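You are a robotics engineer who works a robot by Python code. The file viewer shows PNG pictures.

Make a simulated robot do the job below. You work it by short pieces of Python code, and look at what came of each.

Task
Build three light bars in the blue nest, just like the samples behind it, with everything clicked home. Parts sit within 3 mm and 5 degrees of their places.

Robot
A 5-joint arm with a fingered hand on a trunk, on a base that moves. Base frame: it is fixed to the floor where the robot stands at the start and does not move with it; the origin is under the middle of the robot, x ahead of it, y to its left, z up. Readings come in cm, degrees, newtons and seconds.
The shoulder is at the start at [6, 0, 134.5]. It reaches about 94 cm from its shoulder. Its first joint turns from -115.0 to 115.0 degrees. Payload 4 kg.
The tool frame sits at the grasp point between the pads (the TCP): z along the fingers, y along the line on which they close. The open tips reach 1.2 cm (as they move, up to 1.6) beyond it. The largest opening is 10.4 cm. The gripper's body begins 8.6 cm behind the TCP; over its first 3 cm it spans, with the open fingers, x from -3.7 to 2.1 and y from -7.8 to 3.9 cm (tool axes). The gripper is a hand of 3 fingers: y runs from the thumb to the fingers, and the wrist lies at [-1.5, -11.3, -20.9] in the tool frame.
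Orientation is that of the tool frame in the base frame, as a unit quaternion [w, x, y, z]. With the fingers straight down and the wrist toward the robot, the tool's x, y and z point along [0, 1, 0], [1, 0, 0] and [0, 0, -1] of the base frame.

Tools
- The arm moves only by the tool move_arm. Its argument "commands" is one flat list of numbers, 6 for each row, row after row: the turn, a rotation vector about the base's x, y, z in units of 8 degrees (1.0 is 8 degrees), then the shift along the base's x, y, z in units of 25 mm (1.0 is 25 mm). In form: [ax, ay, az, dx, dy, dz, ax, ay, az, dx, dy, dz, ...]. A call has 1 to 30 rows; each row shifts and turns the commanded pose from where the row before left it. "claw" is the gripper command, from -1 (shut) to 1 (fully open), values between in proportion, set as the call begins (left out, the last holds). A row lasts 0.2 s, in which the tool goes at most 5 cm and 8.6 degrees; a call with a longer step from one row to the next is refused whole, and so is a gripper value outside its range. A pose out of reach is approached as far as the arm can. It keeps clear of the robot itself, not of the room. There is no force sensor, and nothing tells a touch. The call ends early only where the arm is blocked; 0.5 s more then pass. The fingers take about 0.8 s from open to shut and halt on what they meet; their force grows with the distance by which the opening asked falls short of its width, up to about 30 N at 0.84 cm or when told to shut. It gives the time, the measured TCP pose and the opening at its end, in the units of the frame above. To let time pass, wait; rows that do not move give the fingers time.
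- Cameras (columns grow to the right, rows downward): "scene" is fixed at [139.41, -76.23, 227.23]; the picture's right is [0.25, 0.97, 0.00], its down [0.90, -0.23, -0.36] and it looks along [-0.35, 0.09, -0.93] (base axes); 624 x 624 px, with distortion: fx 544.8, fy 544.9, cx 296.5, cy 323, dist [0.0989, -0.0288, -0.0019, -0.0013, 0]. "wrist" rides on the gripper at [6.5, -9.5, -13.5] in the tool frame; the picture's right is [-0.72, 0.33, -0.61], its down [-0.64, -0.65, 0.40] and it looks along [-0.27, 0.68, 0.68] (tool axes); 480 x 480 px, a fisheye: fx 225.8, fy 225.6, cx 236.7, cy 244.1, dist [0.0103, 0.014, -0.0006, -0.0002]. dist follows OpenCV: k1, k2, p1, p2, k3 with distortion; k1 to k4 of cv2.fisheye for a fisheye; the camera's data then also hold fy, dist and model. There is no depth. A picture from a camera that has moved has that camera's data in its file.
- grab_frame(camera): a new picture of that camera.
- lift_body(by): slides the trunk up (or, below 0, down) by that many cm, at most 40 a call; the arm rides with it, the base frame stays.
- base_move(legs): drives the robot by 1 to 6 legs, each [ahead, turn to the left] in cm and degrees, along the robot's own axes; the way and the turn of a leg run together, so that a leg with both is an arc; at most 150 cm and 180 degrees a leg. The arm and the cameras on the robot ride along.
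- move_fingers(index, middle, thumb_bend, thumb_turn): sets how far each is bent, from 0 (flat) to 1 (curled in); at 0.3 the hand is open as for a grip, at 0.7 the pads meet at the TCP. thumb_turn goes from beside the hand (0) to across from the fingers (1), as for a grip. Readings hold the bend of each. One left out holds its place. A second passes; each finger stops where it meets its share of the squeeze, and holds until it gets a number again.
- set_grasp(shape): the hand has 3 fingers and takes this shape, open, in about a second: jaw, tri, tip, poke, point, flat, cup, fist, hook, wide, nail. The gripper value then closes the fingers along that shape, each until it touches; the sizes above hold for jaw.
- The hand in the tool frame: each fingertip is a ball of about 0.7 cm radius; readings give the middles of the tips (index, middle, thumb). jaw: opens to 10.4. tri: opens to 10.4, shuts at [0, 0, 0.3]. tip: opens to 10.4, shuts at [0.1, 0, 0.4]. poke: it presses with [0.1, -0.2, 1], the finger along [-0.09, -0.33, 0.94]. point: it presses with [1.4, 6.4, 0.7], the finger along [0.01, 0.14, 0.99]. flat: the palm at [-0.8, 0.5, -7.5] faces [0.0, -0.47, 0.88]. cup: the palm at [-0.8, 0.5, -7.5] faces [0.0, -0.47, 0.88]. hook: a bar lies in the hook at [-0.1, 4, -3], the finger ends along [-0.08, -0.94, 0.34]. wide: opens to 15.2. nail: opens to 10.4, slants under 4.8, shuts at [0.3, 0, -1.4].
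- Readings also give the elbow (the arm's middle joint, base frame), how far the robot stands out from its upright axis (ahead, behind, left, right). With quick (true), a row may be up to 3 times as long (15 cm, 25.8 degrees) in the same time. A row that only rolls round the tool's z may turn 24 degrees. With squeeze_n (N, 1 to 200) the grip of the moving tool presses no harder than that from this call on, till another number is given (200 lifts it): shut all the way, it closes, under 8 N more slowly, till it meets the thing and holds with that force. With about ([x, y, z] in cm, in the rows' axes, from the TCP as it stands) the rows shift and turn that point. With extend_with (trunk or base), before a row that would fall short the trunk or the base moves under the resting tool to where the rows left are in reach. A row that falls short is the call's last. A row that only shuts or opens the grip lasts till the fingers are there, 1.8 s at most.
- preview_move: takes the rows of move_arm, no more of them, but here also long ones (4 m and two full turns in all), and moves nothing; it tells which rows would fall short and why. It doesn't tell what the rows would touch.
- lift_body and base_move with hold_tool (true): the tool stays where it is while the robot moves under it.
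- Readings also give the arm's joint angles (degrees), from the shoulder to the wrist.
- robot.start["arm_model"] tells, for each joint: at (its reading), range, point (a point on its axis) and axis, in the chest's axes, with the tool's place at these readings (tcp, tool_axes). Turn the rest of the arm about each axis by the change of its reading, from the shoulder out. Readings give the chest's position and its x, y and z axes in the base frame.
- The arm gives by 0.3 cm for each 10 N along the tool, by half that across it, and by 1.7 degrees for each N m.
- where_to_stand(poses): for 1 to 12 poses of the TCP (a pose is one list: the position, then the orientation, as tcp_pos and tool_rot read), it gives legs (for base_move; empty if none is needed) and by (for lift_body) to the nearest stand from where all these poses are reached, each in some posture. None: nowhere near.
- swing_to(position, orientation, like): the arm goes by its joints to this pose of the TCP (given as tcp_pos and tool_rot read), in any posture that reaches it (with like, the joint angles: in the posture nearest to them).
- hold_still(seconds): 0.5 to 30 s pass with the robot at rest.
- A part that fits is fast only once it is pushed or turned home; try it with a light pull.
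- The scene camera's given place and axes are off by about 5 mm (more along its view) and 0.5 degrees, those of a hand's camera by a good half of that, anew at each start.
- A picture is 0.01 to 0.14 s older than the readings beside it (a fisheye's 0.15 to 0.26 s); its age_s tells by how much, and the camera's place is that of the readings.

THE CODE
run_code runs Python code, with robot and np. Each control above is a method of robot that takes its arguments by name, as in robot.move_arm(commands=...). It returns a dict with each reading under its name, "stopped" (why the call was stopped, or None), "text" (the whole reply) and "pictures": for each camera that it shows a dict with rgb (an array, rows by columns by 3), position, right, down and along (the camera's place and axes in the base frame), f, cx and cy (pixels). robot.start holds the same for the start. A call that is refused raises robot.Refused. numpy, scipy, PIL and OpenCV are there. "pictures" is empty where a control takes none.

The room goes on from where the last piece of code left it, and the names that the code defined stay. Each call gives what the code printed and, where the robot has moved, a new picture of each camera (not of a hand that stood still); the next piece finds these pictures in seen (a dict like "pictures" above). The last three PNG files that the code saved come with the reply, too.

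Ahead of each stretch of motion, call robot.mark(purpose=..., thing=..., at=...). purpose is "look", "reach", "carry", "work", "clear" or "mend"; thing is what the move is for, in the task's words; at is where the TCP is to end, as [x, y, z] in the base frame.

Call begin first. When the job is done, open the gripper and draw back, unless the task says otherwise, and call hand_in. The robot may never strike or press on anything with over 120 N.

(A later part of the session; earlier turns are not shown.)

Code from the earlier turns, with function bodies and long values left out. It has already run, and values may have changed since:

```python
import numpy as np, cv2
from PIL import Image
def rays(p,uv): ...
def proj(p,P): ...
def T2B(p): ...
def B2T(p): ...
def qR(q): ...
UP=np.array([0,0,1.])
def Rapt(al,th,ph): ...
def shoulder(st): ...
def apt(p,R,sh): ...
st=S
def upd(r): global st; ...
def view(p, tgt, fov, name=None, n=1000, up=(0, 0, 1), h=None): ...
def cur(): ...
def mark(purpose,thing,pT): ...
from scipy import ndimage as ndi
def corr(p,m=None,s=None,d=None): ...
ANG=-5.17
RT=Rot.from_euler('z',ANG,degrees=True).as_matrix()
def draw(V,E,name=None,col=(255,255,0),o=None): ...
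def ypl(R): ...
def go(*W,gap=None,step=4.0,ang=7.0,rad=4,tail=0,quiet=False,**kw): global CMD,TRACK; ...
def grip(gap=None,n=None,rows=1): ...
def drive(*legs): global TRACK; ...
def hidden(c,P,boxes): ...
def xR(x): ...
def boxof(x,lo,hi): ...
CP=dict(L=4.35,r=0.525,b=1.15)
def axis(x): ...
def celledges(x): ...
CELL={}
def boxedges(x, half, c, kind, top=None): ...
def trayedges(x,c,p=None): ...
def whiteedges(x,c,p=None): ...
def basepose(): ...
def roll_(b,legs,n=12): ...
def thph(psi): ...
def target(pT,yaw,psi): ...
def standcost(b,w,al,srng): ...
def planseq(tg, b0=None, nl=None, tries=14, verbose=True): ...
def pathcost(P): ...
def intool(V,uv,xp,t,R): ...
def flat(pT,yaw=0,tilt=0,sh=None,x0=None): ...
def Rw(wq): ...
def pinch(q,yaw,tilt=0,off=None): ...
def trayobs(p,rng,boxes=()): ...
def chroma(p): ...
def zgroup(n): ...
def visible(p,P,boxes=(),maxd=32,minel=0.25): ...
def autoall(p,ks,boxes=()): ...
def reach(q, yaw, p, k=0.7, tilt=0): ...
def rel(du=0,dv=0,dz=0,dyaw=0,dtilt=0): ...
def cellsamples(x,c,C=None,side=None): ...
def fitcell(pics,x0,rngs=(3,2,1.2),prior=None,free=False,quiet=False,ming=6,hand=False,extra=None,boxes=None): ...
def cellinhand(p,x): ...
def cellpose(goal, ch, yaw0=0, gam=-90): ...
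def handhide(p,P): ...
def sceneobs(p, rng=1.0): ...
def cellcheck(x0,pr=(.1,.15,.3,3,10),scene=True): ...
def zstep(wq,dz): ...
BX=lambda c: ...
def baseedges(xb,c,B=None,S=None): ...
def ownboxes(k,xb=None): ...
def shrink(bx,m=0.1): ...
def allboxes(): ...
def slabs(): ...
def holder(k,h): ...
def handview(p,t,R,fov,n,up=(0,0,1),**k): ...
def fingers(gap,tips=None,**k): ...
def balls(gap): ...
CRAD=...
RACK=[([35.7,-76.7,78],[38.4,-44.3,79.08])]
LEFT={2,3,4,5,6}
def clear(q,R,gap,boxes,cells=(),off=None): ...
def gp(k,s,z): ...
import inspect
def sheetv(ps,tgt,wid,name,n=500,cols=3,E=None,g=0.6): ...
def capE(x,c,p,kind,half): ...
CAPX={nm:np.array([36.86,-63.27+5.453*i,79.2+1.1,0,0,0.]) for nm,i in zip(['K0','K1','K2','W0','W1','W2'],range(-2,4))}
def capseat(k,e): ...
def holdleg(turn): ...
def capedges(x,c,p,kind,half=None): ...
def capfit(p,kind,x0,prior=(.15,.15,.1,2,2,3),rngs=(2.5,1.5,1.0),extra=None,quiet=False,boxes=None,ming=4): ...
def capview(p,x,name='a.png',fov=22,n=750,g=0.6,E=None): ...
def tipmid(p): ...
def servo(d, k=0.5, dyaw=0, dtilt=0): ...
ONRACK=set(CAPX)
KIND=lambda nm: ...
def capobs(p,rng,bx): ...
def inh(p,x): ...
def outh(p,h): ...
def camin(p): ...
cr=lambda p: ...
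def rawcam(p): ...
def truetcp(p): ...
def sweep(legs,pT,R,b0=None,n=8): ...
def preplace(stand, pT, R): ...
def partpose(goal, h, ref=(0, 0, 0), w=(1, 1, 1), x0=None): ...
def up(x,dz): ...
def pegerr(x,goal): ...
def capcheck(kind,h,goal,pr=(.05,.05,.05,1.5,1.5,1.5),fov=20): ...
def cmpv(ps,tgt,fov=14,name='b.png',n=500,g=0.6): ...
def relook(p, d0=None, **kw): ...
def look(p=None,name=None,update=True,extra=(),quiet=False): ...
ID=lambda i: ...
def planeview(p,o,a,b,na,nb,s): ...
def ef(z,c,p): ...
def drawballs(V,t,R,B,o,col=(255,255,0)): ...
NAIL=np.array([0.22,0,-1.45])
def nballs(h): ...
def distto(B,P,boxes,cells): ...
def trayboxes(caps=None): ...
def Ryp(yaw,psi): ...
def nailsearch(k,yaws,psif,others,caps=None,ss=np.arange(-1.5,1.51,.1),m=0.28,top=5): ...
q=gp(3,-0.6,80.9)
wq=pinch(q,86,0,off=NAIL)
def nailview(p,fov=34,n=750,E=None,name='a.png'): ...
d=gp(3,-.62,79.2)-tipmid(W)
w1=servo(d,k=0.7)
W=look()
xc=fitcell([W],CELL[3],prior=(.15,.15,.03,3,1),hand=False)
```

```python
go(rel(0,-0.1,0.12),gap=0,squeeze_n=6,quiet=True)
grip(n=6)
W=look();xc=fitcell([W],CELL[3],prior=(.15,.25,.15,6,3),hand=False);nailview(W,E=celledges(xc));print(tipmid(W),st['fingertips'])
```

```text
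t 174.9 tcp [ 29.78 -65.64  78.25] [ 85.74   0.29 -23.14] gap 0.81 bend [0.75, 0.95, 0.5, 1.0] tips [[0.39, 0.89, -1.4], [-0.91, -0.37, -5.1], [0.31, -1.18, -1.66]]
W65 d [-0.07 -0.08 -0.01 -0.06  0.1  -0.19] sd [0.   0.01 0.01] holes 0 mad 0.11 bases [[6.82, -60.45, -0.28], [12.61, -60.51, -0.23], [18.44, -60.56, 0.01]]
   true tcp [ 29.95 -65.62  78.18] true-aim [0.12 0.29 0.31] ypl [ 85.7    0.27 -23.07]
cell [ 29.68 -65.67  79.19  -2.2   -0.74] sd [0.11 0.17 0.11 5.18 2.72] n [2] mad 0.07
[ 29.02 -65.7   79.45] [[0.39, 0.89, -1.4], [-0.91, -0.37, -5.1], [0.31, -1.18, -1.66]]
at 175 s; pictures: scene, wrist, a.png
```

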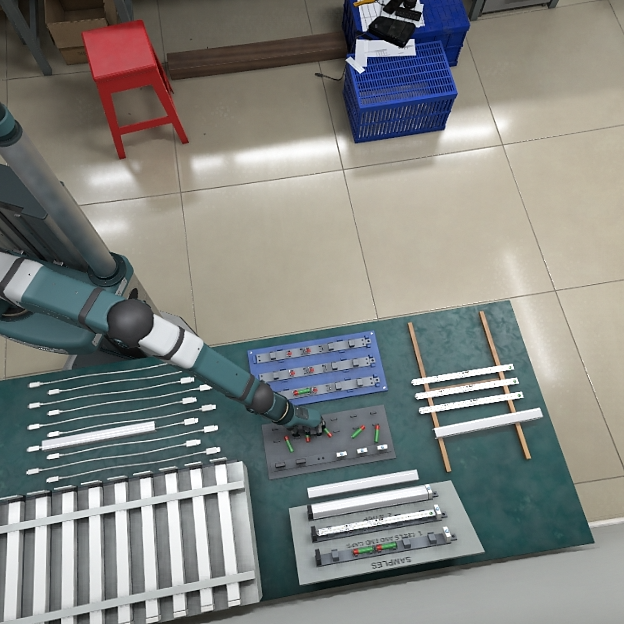

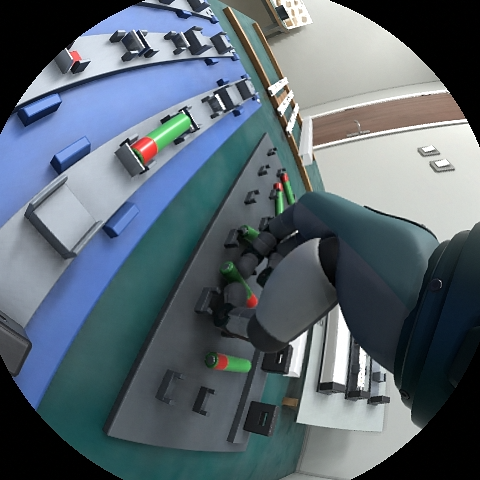

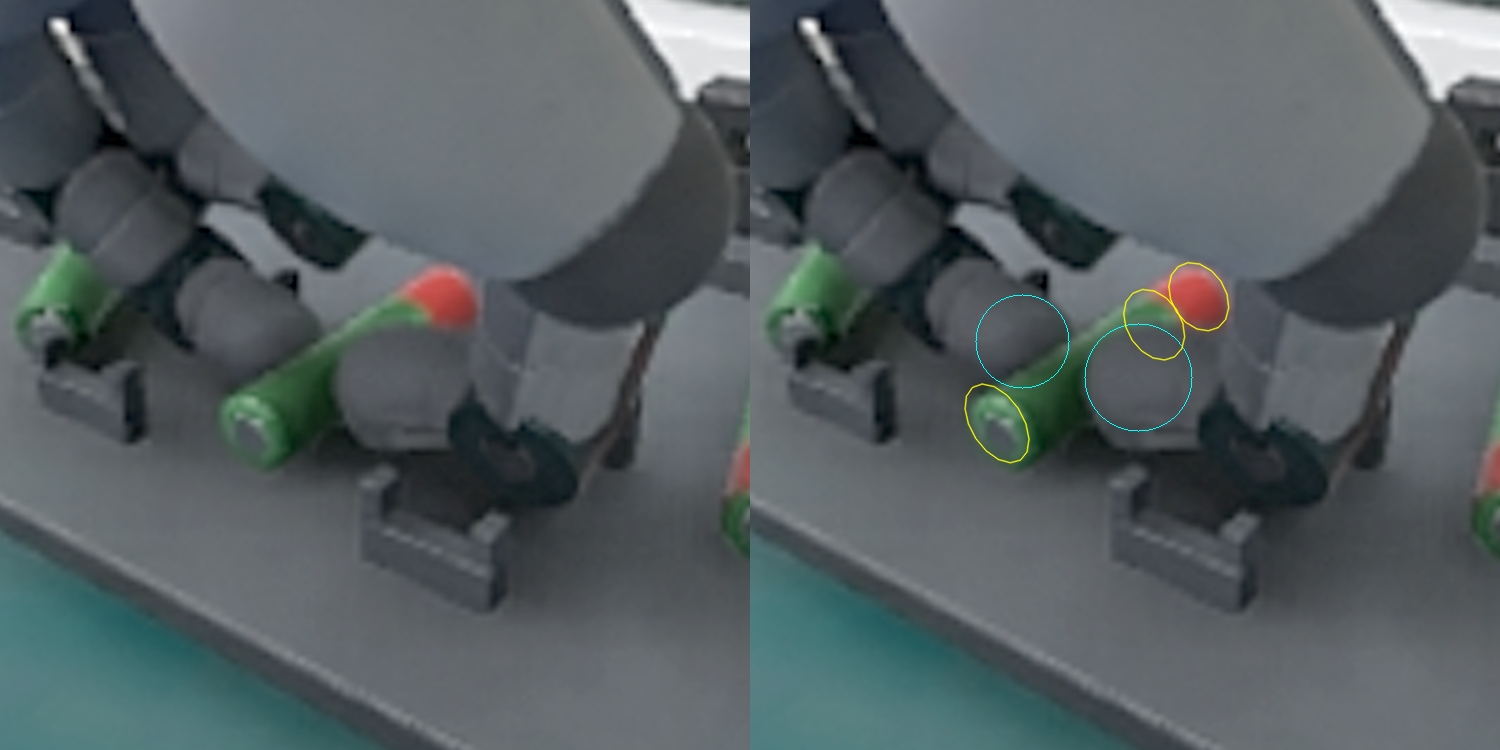

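```python
mark('carry','cell',holder(2,'A'))
w0=rel();go(zstep(w0,3.6),step=0.8,tail=1)
W=look();x0=np.r_[tipmid(W)+[0.65,0,-0.25],-3,0];xc=fitcell([W],x0,prior=(.15,.15,.3,6,8),hand=False);nailview(W,E=celledges(xc));print(tipmid(W),st['fingertips'])
```

```text
t 176.4 tcp [ 29.85 -65.88  81.42] yaw,tilt,lean [ 85.83   0.17 -23.26] gap 0.59 rows 7 err [ 0.02  0.03 -0.05] rot [ 0.15 -0.17 -0.17]
W66 d [-0.01 -0.1  -0.27 -0.06 -0.01 -0.11] sd [0.   0.01 0.01] holes 0 mad 0.14 bases [[6.8, -60.44, -0.3], [12.61, -60.46, -0.24], [18.45, -60.52, -0.01]]
   true tcp [ 29.97 -65.89  81.22] true-aim [ 0.14  0.03 -0.26] ypl [ 85.71  -0.02 -23.09]
cell [ 29.79 -65.94  82.17  -3.     0.  ] sd [0.15 0.15 0.3  6.   8.  ] n [0] mad 0.00
[ 29.14 -65.94  82.42] [[0.33, 0.9, -1.38], [-0.91, -0.29, -5.43], [0.24, -1.13, -1.49]]
at 176 s; pictures: scene, wrist, a.png
```

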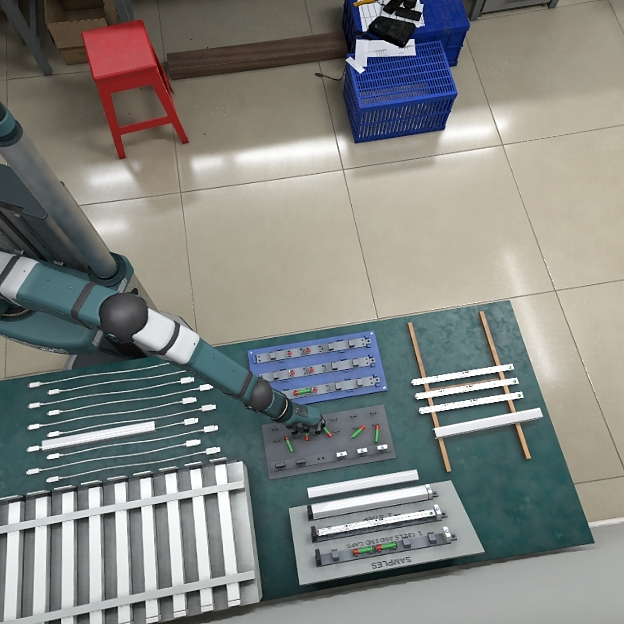

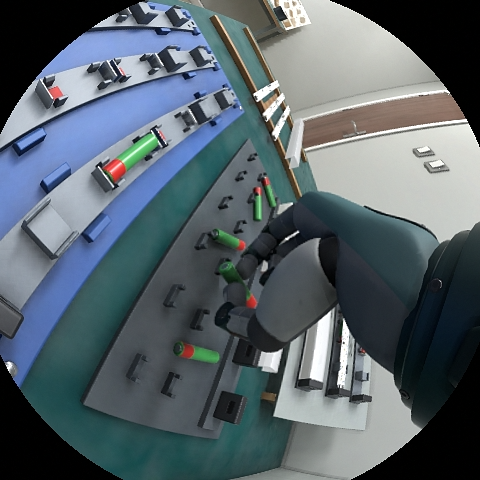

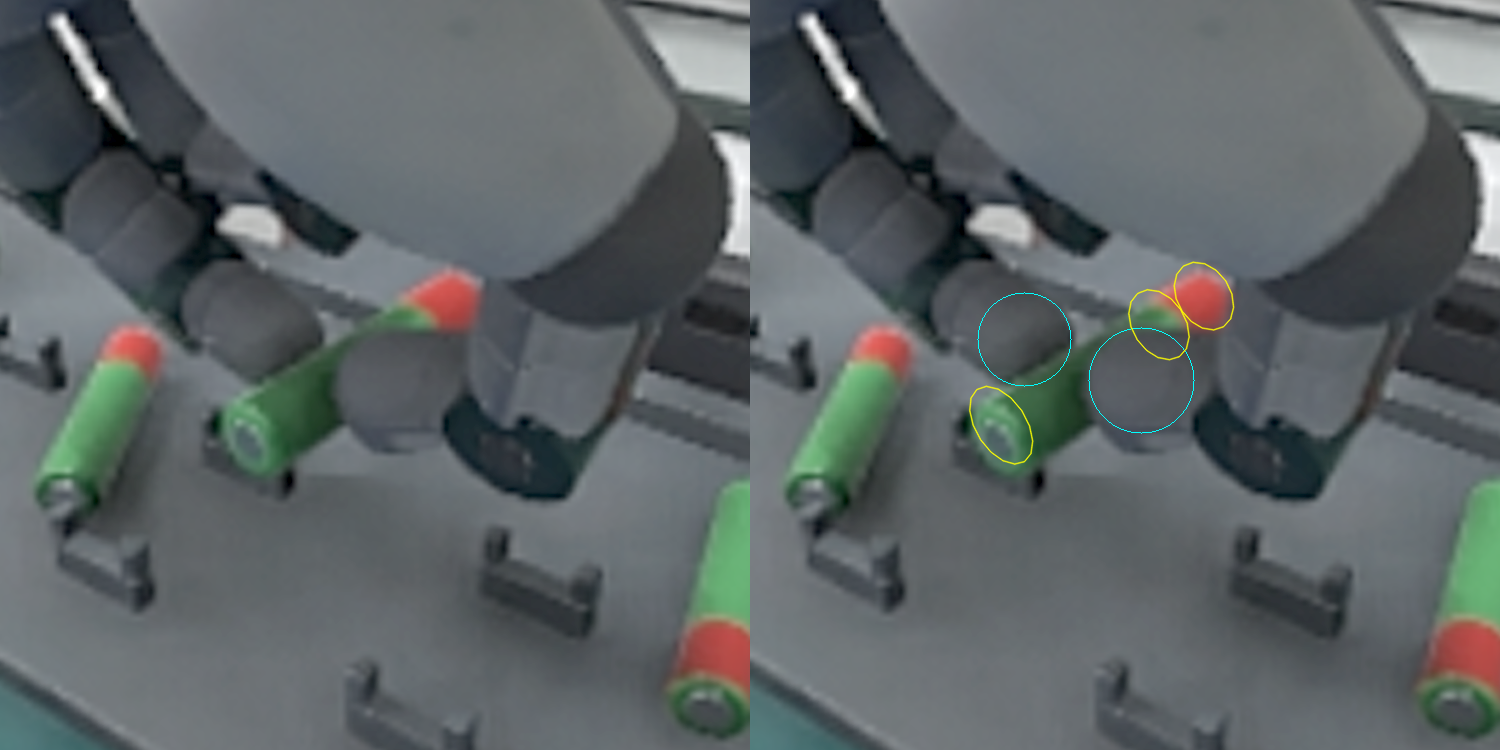

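```python
LEFT.discard(3);W66=W
exec(inspect.getsource(pathcost).replace("def pathcost(P):","def pathcost(P):\n    if len(P)==0: return 0"))
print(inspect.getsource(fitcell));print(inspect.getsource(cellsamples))
a=apt(*cur(),shoulder(st));psi=ypl(cur()[1])[0]-(a[0]-ANG);print(a,psi)
hq=holder(2,'A')+[0,0.62-0.7,-0.3]
out=planseq([(hq,-1.5,psi),([36.86,-68.6,81.4],0,27),([12.58,-75.5,81.4],90,27)],nl=[2,0,2],tries=8)
```

```text
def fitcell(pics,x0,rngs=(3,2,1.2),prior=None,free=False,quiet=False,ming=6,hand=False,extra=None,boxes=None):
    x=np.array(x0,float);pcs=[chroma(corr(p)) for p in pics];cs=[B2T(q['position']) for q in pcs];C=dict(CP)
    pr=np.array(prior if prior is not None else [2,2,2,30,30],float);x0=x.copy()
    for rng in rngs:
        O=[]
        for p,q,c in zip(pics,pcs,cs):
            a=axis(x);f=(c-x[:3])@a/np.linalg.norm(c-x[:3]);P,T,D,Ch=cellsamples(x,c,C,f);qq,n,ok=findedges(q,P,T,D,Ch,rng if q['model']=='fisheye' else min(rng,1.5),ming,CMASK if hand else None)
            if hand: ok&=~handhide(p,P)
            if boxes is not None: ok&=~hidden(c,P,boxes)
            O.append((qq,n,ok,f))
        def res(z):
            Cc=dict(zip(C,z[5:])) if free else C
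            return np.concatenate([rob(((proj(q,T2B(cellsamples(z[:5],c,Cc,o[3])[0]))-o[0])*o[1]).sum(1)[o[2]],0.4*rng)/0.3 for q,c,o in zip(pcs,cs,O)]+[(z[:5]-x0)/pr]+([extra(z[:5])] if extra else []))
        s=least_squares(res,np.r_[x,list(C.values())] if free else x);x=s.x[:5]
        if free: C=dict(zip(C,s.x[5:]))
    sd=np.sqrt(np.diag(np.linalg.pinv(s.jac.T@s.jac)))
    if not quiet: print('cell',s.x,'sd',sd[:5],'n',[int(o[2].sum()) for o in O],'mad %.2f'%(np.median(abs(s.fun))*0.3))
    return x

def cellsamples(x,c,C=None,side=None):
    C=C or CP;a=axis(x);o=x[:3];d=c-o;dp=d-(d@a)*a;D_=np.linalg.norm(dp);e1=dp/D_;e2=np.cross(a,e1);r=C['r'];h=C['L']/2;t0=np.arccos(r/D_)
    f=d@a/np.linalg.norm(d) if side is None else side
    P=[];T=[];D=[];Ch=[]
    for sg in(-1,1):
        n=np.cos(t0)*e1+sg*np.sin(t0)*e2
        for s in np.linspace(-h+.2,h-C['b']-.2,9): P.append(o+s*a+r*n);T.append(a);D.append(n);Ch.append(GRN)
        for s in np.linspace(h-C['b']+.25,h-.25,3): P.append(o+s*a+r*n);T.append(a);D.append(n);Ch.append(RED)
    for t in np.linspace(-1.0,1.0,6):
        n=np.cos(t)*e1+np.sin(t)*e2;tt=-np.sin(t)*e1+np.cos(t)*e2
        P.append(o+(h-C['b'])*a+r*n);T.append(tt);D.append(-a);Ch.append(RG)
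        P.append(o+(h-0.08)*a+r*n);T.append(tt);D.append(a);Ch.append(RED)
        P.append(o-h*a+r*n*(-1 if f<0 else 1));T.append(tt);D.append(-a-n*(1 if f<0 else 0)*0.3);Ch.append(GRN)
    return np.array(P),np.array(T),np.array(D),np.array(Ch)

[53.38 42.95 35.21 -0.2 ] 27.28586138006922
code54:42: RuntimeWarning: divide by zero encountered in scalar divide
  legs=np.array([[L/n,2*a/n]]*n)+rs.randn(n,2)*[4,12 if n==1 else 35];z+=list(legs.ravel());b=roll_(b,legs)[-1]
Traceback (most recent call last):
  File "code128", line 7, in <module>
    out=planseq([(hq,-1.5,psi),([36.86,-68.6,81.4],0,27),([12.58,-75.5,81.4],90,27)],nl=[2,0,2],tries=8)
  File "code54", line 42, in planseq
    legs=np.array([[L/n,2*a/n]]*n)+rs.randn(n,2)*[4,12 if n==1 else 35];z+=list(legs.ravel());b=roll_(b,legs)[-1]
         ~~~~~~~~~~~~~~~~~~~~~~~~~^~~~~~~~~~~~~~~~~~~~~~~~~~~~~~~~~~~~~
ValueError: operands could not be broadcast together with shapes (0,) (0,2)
at 176 s; pictures: none, as the robot has not moved
```

```python
src=inspect.getsource(planseq).replace("legs=np.array([[L/n,2*a/n]]*n)+","legs=np.array([[L/max(n,1),2*a/max(n,1)]]*n).reshape(n,2)+");PLANSRC=src;exec(src)
out=planseq([(hq,-1.5,psi),([36.86,-68.6,81.4],0,27),([12.58,-75.5,81.4],90,27)],nl=[2,0,2],tries=8)
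handhide0=handhide
def handhide(p,P):
    if p['st']['shape']!='nail': return handhide0(p,P)
    s=p['st'];t,R=truetcp(p) if p['model']=='fisheye' else (B2T(s['tcp_pos']),RT.T@qR(s['tool_rot']));c=B2T(corr(p)['position']);f=np.array(s['fingertips'])
    B=nballs((f[0,1]-f[2,1])/2);B[:,1]+=(f[0,1]+f[2,1])/2;B[:,2]+=0.1;B[:,3]+=0.12;B=np.r_[B,[[0.2,f[2,1]-0.3,-1.1,0.8],[0,-2.2,-6.5,2.3]]];h=np.zeros(len(P),bool)
    d=P-c;L=np.linalg.norm(d,axis=1);d=d/L[:,None]
    for b in B:
        q=t+R@b[:3];s_=d@(q-c);h|=(np.linalg.norm((q-c)-s_[:,None]*d,axis=1)<b[3])&(s_<L+0.1)
    return h
CMASK=np.ones((480,480),bool)
def nub(p,x,end):
    # middle of the silver terminal at one end of a cell
    pc=corr(p);e=x[:3]+end*(CP['L']/2+0.04)*axis(x);V=view(pc,e,np.degrees(1.3/np.linalg.norm(e-B2T(pc['position']))),n=100);im=V['rgb'].astype(float)
    ch=im[...,1]-(im[...,0]+im[...,2])/2 if end<0 else np.abs(im[...,1]-im[...,0])+np.abs(im[...,1]-im[...,2])
    ch=ndi.gaussian_filter(ch/np.maximum(im.mean(2),30),3);c=np.array([49.5,49.5]);Y,X=np.mgrid[:100,:100]
    for i in range(8):
        r=np.hypot(X-c[0],Y-c[1]);m=r<27;w=np.clip(np.percentile(ch[m],70)-ch,0,None)*m;c=np.array([(w*X).sum(),(w*Y).sum()])/w.sum()
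    return proj(pc,V['position']+rays(V,[c])[0])
def heldcell(p,x0,prior=(.15,.15,.2,4,6),quiet=False,boxes=None):
    c=B2T(corr(p)['position']);end=np.sign((c-x0[:3])@axis(x0));x=np.array(x0);t,R=truetcp(p);m=tipmid(p);pc=corr(p)
    for i in range(2):
        e=x[:3]+end*(CP['L']/2+0.04)*axis(x);uv=nub(p,x,end);vis=not handhide(p,e[None])[0]
        def ex(z):
            a=axis(z);d=z[:3]-m;d=d-(d@a)*a
            return np.r_[(proj(pc,T2B(z[:3]+end*(CP['L']/2+0.04)*a))-uv)/0.25*vis,(d@R[:,1])/0.1]
        x=fitcell([p],x0 if i==0 else x,prior=prior,hand=True,extra=ex,quiet=quiet or i==0,rngs=(2,1.2),boxes=boxes,ming=4)
    return x
xc=heldcell(W66,x0);nailview(W66,E=celledges(xc),fov=24);print(tipmid(W66)-xc[:3],cellinhand(W66,xc))
x65=heldcell(ID('W65'),np.r_[29.68,-65.7,79.15,-3,0],prior=(.1,.15,.03,4,1));print(cellinhand(ID('W65'),x65))
```

```text
cost 222.0
  legs [[-22.5, -60.3], [-77.2, -9.8]] stand [-23.23 -30.3  -97.24] al -29 off 0.58 s 35.3 q 68 pen 0.01
  legs [] stand [-23.23 -30.3  -97.24] al -27 off -0.43 s 55.8 q 70 pen 0.00
  legs [[69.3, 9.1], [20.6, 62.9]] stand [ -15.71 -115.83  -25.22] al 63 off -0.14 s 35.5 q 88 pen 0.10
cell [ 29.16 -65.89  81.98 -11.21   2.82] sd [0.08 0.06 0.06 3.03 2.67] n [11] mad 0.29
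[-0.02 -0.05  0.45] (array([ 0.44, -0.07, -1.02]), array([-0.93, -0.12,  0.34]))
cell [ 28.77 -65.61  79.09  13.17   4.23] sd [0.05 0.03 0.03 0.92 0.93] n [5] mad 0.30
(array([ 0.73, -0.07, -1.3 ]), array([-0.9 ,  0.3 ,  0.31]))
at 176 s; pictures: a.png
```

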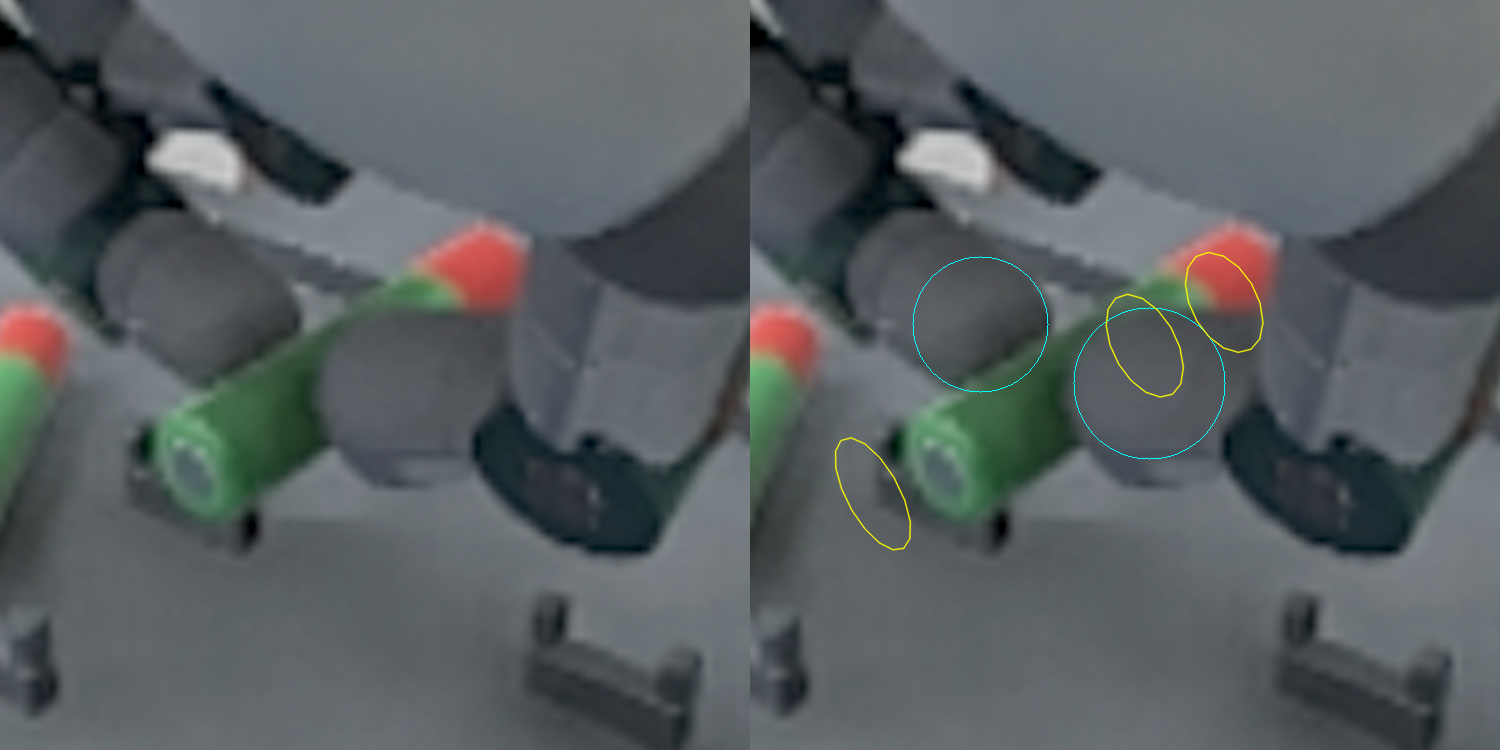

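```python
def nub(p,x,end):
    pc=corr(p);a=axis(x);e=x[:3]+end*(CP['L']/2)*a;e1=np.cross(a,UP);e1/=np.linalg.norm(e1);e2=np.cross(e1,a);s=50
    im=planeview(p,e-e1-e2,e1,e2,2,2,s).astype(float);ch=(im[...,1]-(im[...,0]+im[...,2])/2)/np.maximum(im.mean(2),40)
    Y,X=np.mgrid[-25:26,-25:26]/s;r=np.hypot(X,Y);ring=((r>0.33)&(r<0.46))*1.;disc=(r<0.2)*1.;T=ring/ring.sum()-disc/disc.sum()
    m=cv2.matchTemplate(ch.astype(np.float32),T.astype(np.float32),cv2.TM_CCORR);m=ndi.gaussian_filter(m,1);i,j=np.unravel_index(m.argmax(),m.shape)
    return proj(pc,T2B(e+(j-24.5)/s*e1+(i-24.5)/s*e2))
xc=heldcell(W66,x0);nailview(W66,E=celledges(xc),fov=24);print(tipmid(W66)-xc[:3],cellinhand(W66,xc))
x65=heldcell(ID('W65'),np.r_[29.68,-65.7,79.15,-3,0],prior=(.1,.15,.03,4,1));print(cellinhand(ID('W65'),x65))
x63=heldcell(ID('W64'),np.r_[29.68,-65.85,79.15,0,0],prior=(.1,.15,.03,4,1))
```

```text
cell [ 29.61 -65.81  81.98   3.99  -3.63] sd [0.07 0.07 0.07 1.65 1.73] n [14] mad 0.15
[-0.47 -0.13  0.45] (array([ 0.04,  0.05, -0.84]), array([-0.88,  0.14,  0.45]))
cell [ 29.61 -65.64  79.13   2.5   -1.24] sd [0.04 0.04 0.03 1.22 0.84] n [16] mad 0.17
(array([-0.06, -0.04, -1.01]), array([-0.9 ,  0.12,  0.41]))
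cell [ 29.7  -65.77  79.11   4.62  -0.36] sd [0.04 0.04 0.03 1.16 0.84] n [16] mad 0.21
at 176 s; pictures: a.png
```

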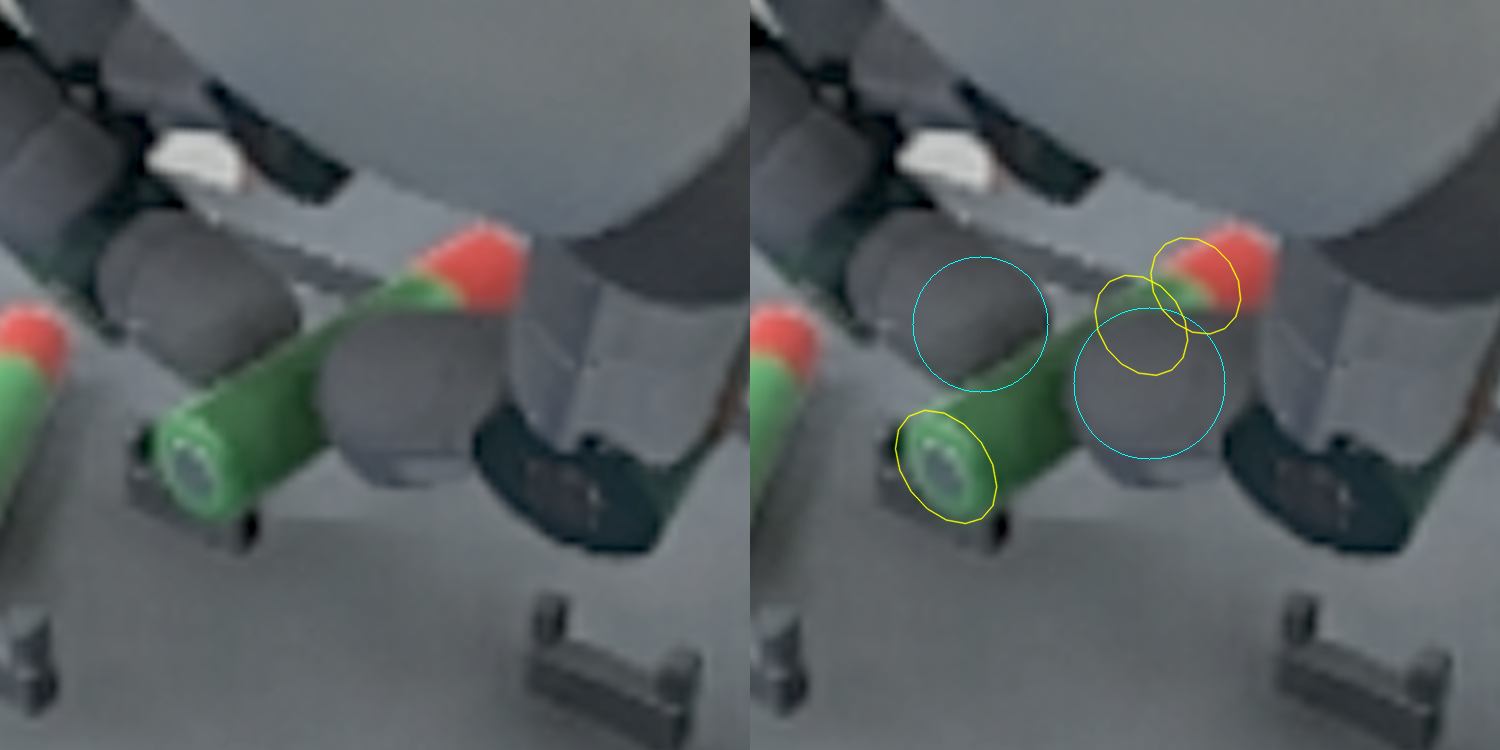

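```python
def castcell(c,d,x):
    # class of each ray: 0 none, 1 green, 2 red, 3 terminal; and the range
    a=axis(x);o=c-x[:3];h=CP['L']/2;r=CP['r'];da=d@a;oa=o@a;dp=d-da[:,None]*a;op=o-oa*a
    A=(dp*dp).sum(1);B=dp@op;C=op@op-r*r;D=B*B-A*C;t=(-B-np.sqrt(np.maximum(D,0)))/A;s=oa+t*da
    side=(D>0)&(abs(s)<h);e=np.sign(oa);te=(e*h-oa)/da;re=np.linalg.norm(op+te[:,None]*dp,axis=1);cap=(re<r)&(abs(oa)>h)
    k=np.where(side,np.where((s>h-CP['b'])&(s<h-0.05),2,1),0);k=np.where(cap,np.where(re<0.28,3,1),k);return k,np.where(cap,te,t)
def colours(rgb):
    f=rgb.astype(float);R_,G_,B_=f[...,0],f[...,1],f[...,2]
    return np.clip(((G_-np.maximum(R_,B_))/(G_+12)-0.06)/0.22,0,1),np.clip(((R_-np.maximum(G_,B_))/(R_+12)-0.1)/0.36,0,1)
def synthcell(p,x0,prior=(.2,.2,.2,5,6),others=(),boxes=None,held=True,quiet=False,name=None,extra=None):
    pc=corr(p);c=B2T(pc['position']);x0=np.array(x0,float);x=x0.copy();pr=np.array(prior,float)
    uv=proj(pc,T2B(celledges(x0).reshape(-1,3)));lo=np.floor(uv.min(0)-7).astype(int).clip(0,None);hi=np.ceil(uv.max(0)+8).astype(int).clip(None,p['rgb'].shape[0]);n=4;w,h=hi-lo
    X,Y=np.meshgrid(lo[0]+(np.arange(w*n)+.5)/n-.5,lo[1]+(np.arange(h*n)+.5)/n-.5);d=rays(pc,np.c_[X.ravel(),Y.ravel()])@RT
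    og,orr=colours(p['rgb'][lo[1]:hi[1],lo[0]:hi[0]]);down=lambda m:m.reshape(h,n,w,n).mean((1,3));dc=d.reshape(h*n,w*n,3)[2::n,2::n].reshape(-1,3)
    ex=np.zeros((h,w),bool)
    for y in others: ex|=ndi.binary_dilation(down(castcell(c,d,y)[0]>0)>0,iterations=2)
    t,R=truetcp(p) if p['model']=='fisheye' else (None,None)
    for sg in(2.0,1.0,0.0):
        k,rg=castcell(c,dc,x);P=c+dc*np.where(k>0,rg,(x[:3]-c)@dc.T)[:,None];occ=handhide(p,P) if held else np.zeros(len(P),bool)
        if boxes is not None: occ|=hidden(c,P,boxes)
        occ=occ.reshape(h,w);bl=lambda m:ndi.gaussian_filter(m,sg) if sg else m;wt=np.where(ex,0,1.);seen_=np.clip((og+orr)*1.3,0,1);wt=wt*np.where(occ,seen_**2,1)
        def res(z):
            k=castcell(c,d,z)[0];r=[bl((ndi.gaussian_filter(down(k==j),0.7)-o)*wt).ravel()/0.45 for j,o in((1,og),(2,orr))];e=[]
            if held: a=axis(z);q=z[:3]-tipmid(p);q-=(q@a)*a;e=[q@R[:,1]/0.08]
            return np.concatenate(r+[(z-x0)/pr,e,extra(z) if extra else []])
        for it in range(4):
            r=res(x);stp=np.array([.03,.03,.03,1,1]);J=np.stack([(res(x+s)-res(x-s))/(2*s.sum()) for s in np.diag(stp)],1);x=x-np.linalg.lstsq(J,r,rcond=None)[0]
    sd=np.sqrt(np.diag(np.linalg.inv(J.T@J)))
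    if not quiet: print('cell',x,'sd',sd)
    return x
xc=synthcell(W66,x0,others=[CELL[4],CELL[2]]);nailview(W66,E=celledges(xc),fov=24);print(tipmid(W66)-xc[:3],cellinhand(W66,xc))
x65=synthcell(ID('W65'),np.r_[29.68,-65.7,79.15,-3,0],prior=(.1,.15,.03,4,1),others=[CELL[4],CELL[2]]);print(cellinhand(ID('W65'),x65))
x63=synthcell(ID('W64'),np.r_[29.68,-65.85,79.15,0,0],prior=(.2,.2,.03,4,1),extra=None)
for k in(2,4): print(CELL[k]);synthcell(W66,CELL[k],prior=(.2,.2,.03,4,1),held=False,others=[xc])
```

```text
cell [ 29.89 -65.9   81.9   -7.02   3.29] sd [0.05 0.04 0.04 0.71 0.6 ]
[-0.75 -0.04  0.52] (array([-0.2 , -0.02, -0.66]), array([-0.94, -0.05,  0.34]))
cell [ 29.68 -65.73  79.1   -2.43   0.19] sd [0.03 0.03 0.02 0.52 0.42]
(array([-0.12, -0.12, -0.94]), array([-0.92,  0.03,  0.39]))
cell [ 29.78 -65.89  79.05  -0.55   0.53] sd [0.03 0.03 0.02 0.48 0.43]
[ 31.5  -71.05  79.18 194.13  -0.41]
cell [ 31.61 -71.03  79.14 194.07  -1.19] sd [0.03 0.01 0.02 0.22 0.37]
[ 29.74 -60.57  79.15  30.58   0.18]
cell [ 29.67 -60.54  79.13  31.31  -0.63] sd [0.03 0.03 0.03 0.36 0.41]
at 176 s; pictures: a.png
```

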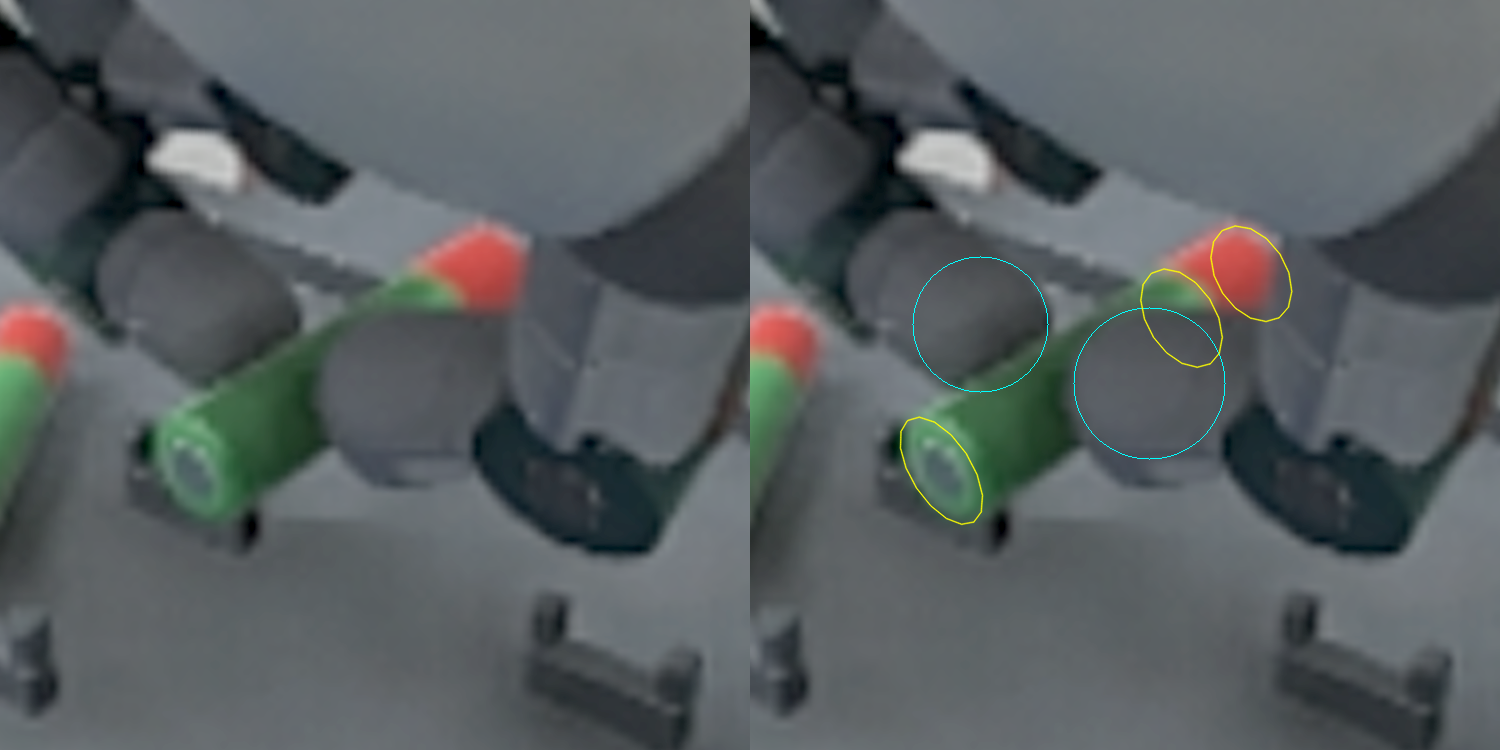

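```python
x66=xc
upd(robot.hold_still(seconds=2))
W=look();xc=synthcell(W,x66,others=[CELL[4],CELL[2]]);print(cellinhand(W,xc),st['finger_gap'],st['fingertips'])
cr=lambda p:cv2.resize(((p['rgb'][245:325,205:285]/255.)**0.7*255).astype(np.uint8),(560,560),interpolation=cv2.INTER_CUBIC)
Image.fromarray(np.hstack([cr(ID('W65')),cr(W66),cr(W)])).save('a.png')
```

```text
W67 d [ 0.02 -0.09  0.04 -0.07 -0.   -0.14] sd [0.   0.01 0.01] holes 0 mad 0.11 bases [[6.81, -60.43, -0.31], [12.61, -60.48, -0.27], [18.45, -60.53, -0.01]]
   true tcp [ 30.01 -65.87  81.48] true-aim [0.18 0.04 0.01] ypl [ 85.68  -0.06 -23.07]
cell [ 30.03 -65.81  82.1   -7.29   3.7 ] sd [0.05 0.04 0.04 0.7  0.63]
(array([-0.25,  0.06, -0.56]), array([-0.94, -0.05,  0.33])) 0.59 [[0.33, 0.9, -1.38], [-0.91, -0.29, -5.43], [0.24, -1.13, -1.49]]
at 178 s; pictures: scene, wrist, a.png
```

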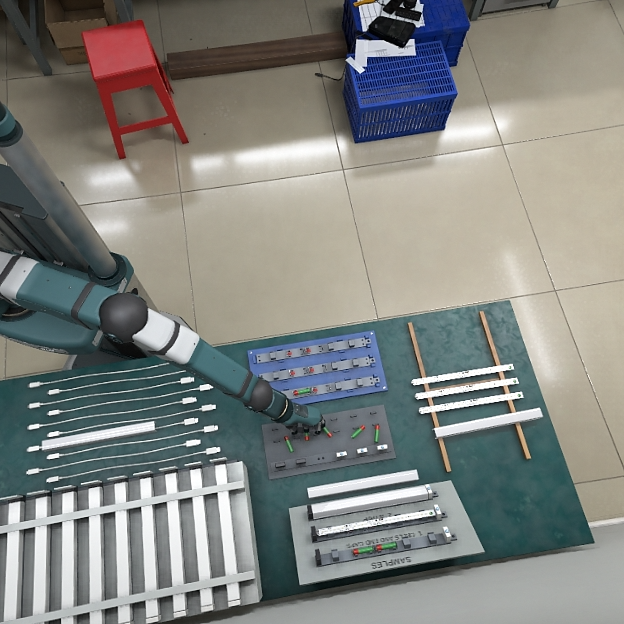

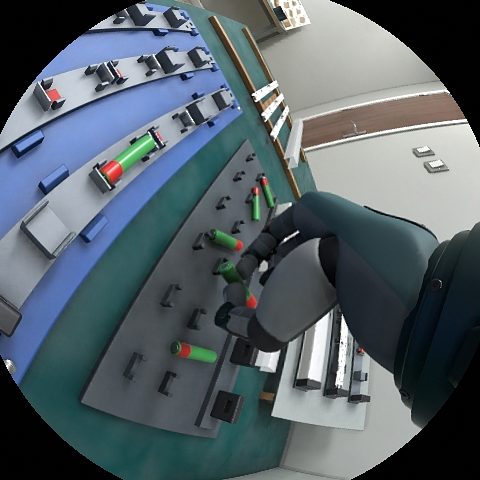

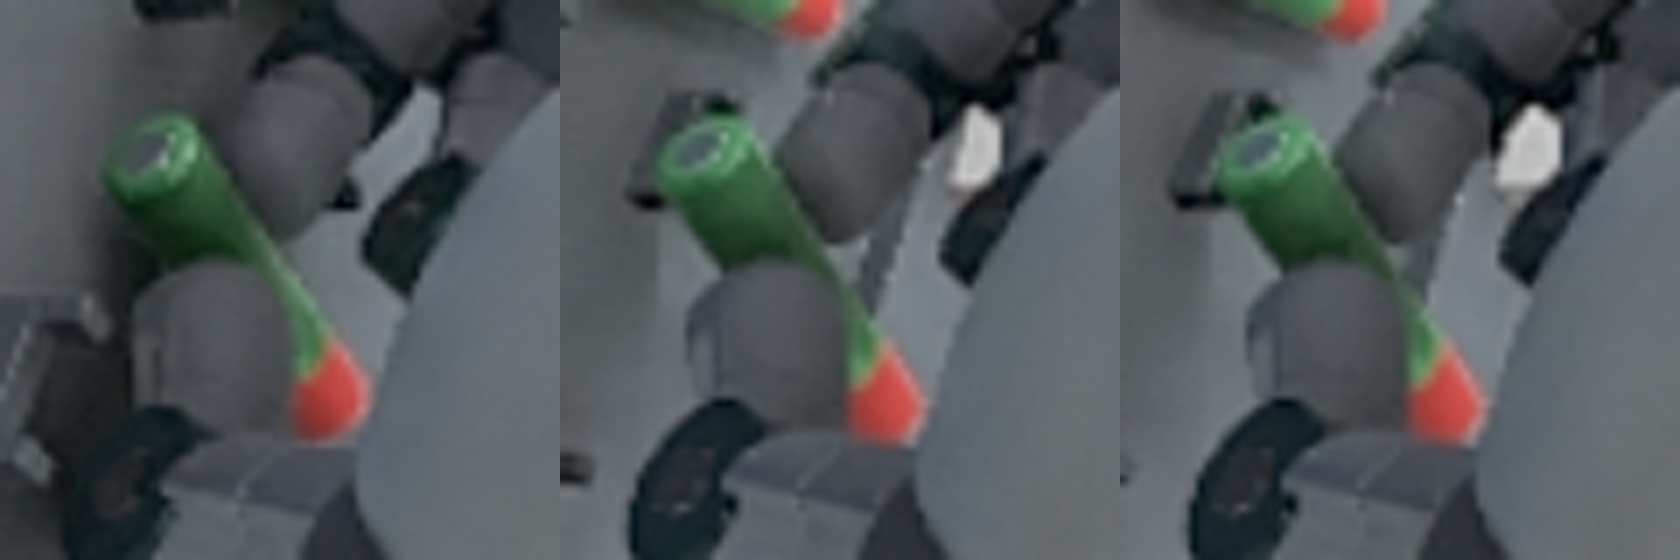

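```python
CH=(np.array([-0.16,-0.08,-0.8]),np.array([-0.935,-0.03,0.35]))
Rn=Rapt(-28.5,a[1],a[2]);pT,Rp=preplace(out[0][1],np.r_[hq[:2]+[2,-1],95],Rn);print(pT);S_=sweep(out[0][0],pT,Rp);print(S_.round(0).tolist())
p0=B2T(cur()[0])
go([p0[0]-2,p0[1]-3,88,a[1],a[2]],[27,-82,94,a[1],a[2]],[pT[0],pT[1],95.5,a[1],a[2]],step=4,ang=6,rad=8)
print(st['finger_gap']);print(sweep(out[0][0],B2T(cur()[0]),RT.T@cur()[1]).min(0))
assert st['finger_gap']>0.4
drive(*out[0][0]);print(basepose())
```

```text
[ 28.75 -94.76  95.  ]
[[29.0, -95.0, 2.0, 20.0, 11.0], [30.0, -99.0, 1.0, 22.0, 11.0], [31.0, -104.0, 0.0, 26.0, 11.0], [31.0, -109.0, 0.0, 30.0, 11.0], [30.0, -113.0, 1.0, 34.0, 11.0], [29.0, -118.0, 2.0, 38.0, 11.0], [27.0, -122.0, 4.0, 42.0, 11.0], [25.0, -126.0, 6.0, 46.0, 11.0], [22.0, -130.0, 9.0, 50.0, 11.0], [21.0, -122.0, 10.0, 43.0, 11.0], [20.0, -113.0, 10.0, 37.0, 11.0], [20.0, -104.0, 11.0, 32.0, 11.0], [20.0, -96.0, 11.0, 28.0, 11.0], [20.0, -87.0, 11.0, 25.0, 11.0], [20.0, -78.0, 12.0, 25.0, 11.0], [20.0, -70.0, 17.0, 24.0, 11.0], [20.0, -61.0, 24.0, 24.0, 11.0]]
t 181.1 tcp [ 28.75 -95.08  95.55] yaw,tilt,lean [ 69.47   0.11 -23.29] gap 0.51 rows 10 err [ 0.01 -0.32  0.05] rot [-0.17 -0.1  -0.03]
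0.51
[  19.28 -130.36    0.56   20.43   11.29]
t 188.1 tcpT [ 19.72 -58.92  95.61] al,th,ph,off [-28.7   42.96  35.58   0.15] gap 0.51 shT [-24.05 -34.08 118.43] head -97.53 q [-68.9, 28.7, 0.0, 127.8, 0.0, -19.5, -35.4]
[-23.37 -28.05 -97.53]
at 188 s; pictures: scene, wrist
```

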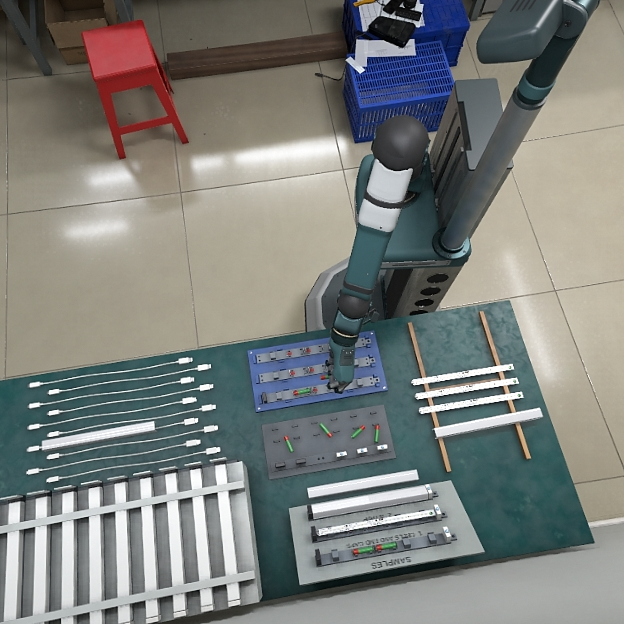

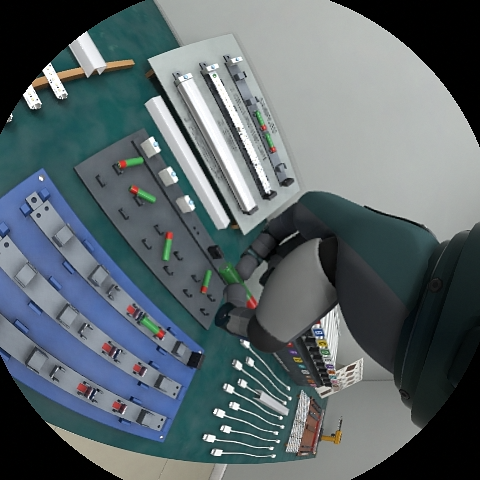

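```python
def cellout(p,ch):
    t,R=truetcp(p);a=R@ch[1];return np.r_[t+R@ch[0],np.degrees(np.arctan2(a[1],a[0])),np.degrees(np.arcsin(a[2]/np.linalg.norm(a)))]
W=look();xc=synthcell(W,cellout(W,CH),prior=(.15,.15,.2,5,6),others=[CELL[2]]);print(cellinhand(W,xc),st['fingertips']);nailview(W,E=celledges(xc),fov=24)
Image.fromarray(np.hstack([cr(ID('W65')),cr(W66),cr(W)])).save('b.png')
```

```text
W68 d [ 0.01  0.18  0.23 -0.12 -0.06 -0.06] sd [0.02 0.02 0.01] holes 3 mad 0.08 bases [[6.78, -60.5, -0.25], [12.62, -60.54, -0.17], [18.45, -60.56, 0.01]]
   true tcp [ 19.91 -58.62  95.75] true-aim [0.11 0.24 0.17] ypl [ -0.89   0.23 -23.26]
cell [ 19.84 -58.6   96.46 -94.74   5.38] sd [0.04 0.05 0.04 0.75 0.67]
(array([-0.27, -0.06, -0.66]), array([-0.95, -0.07,  0.31])) [[0.31, 0.73, -1.29], [-0.88, -0.4, -5.4], [0.24, -1.13, -1.49]]
at 188 s; pictures: scene, wrist, a.png, b.png
```

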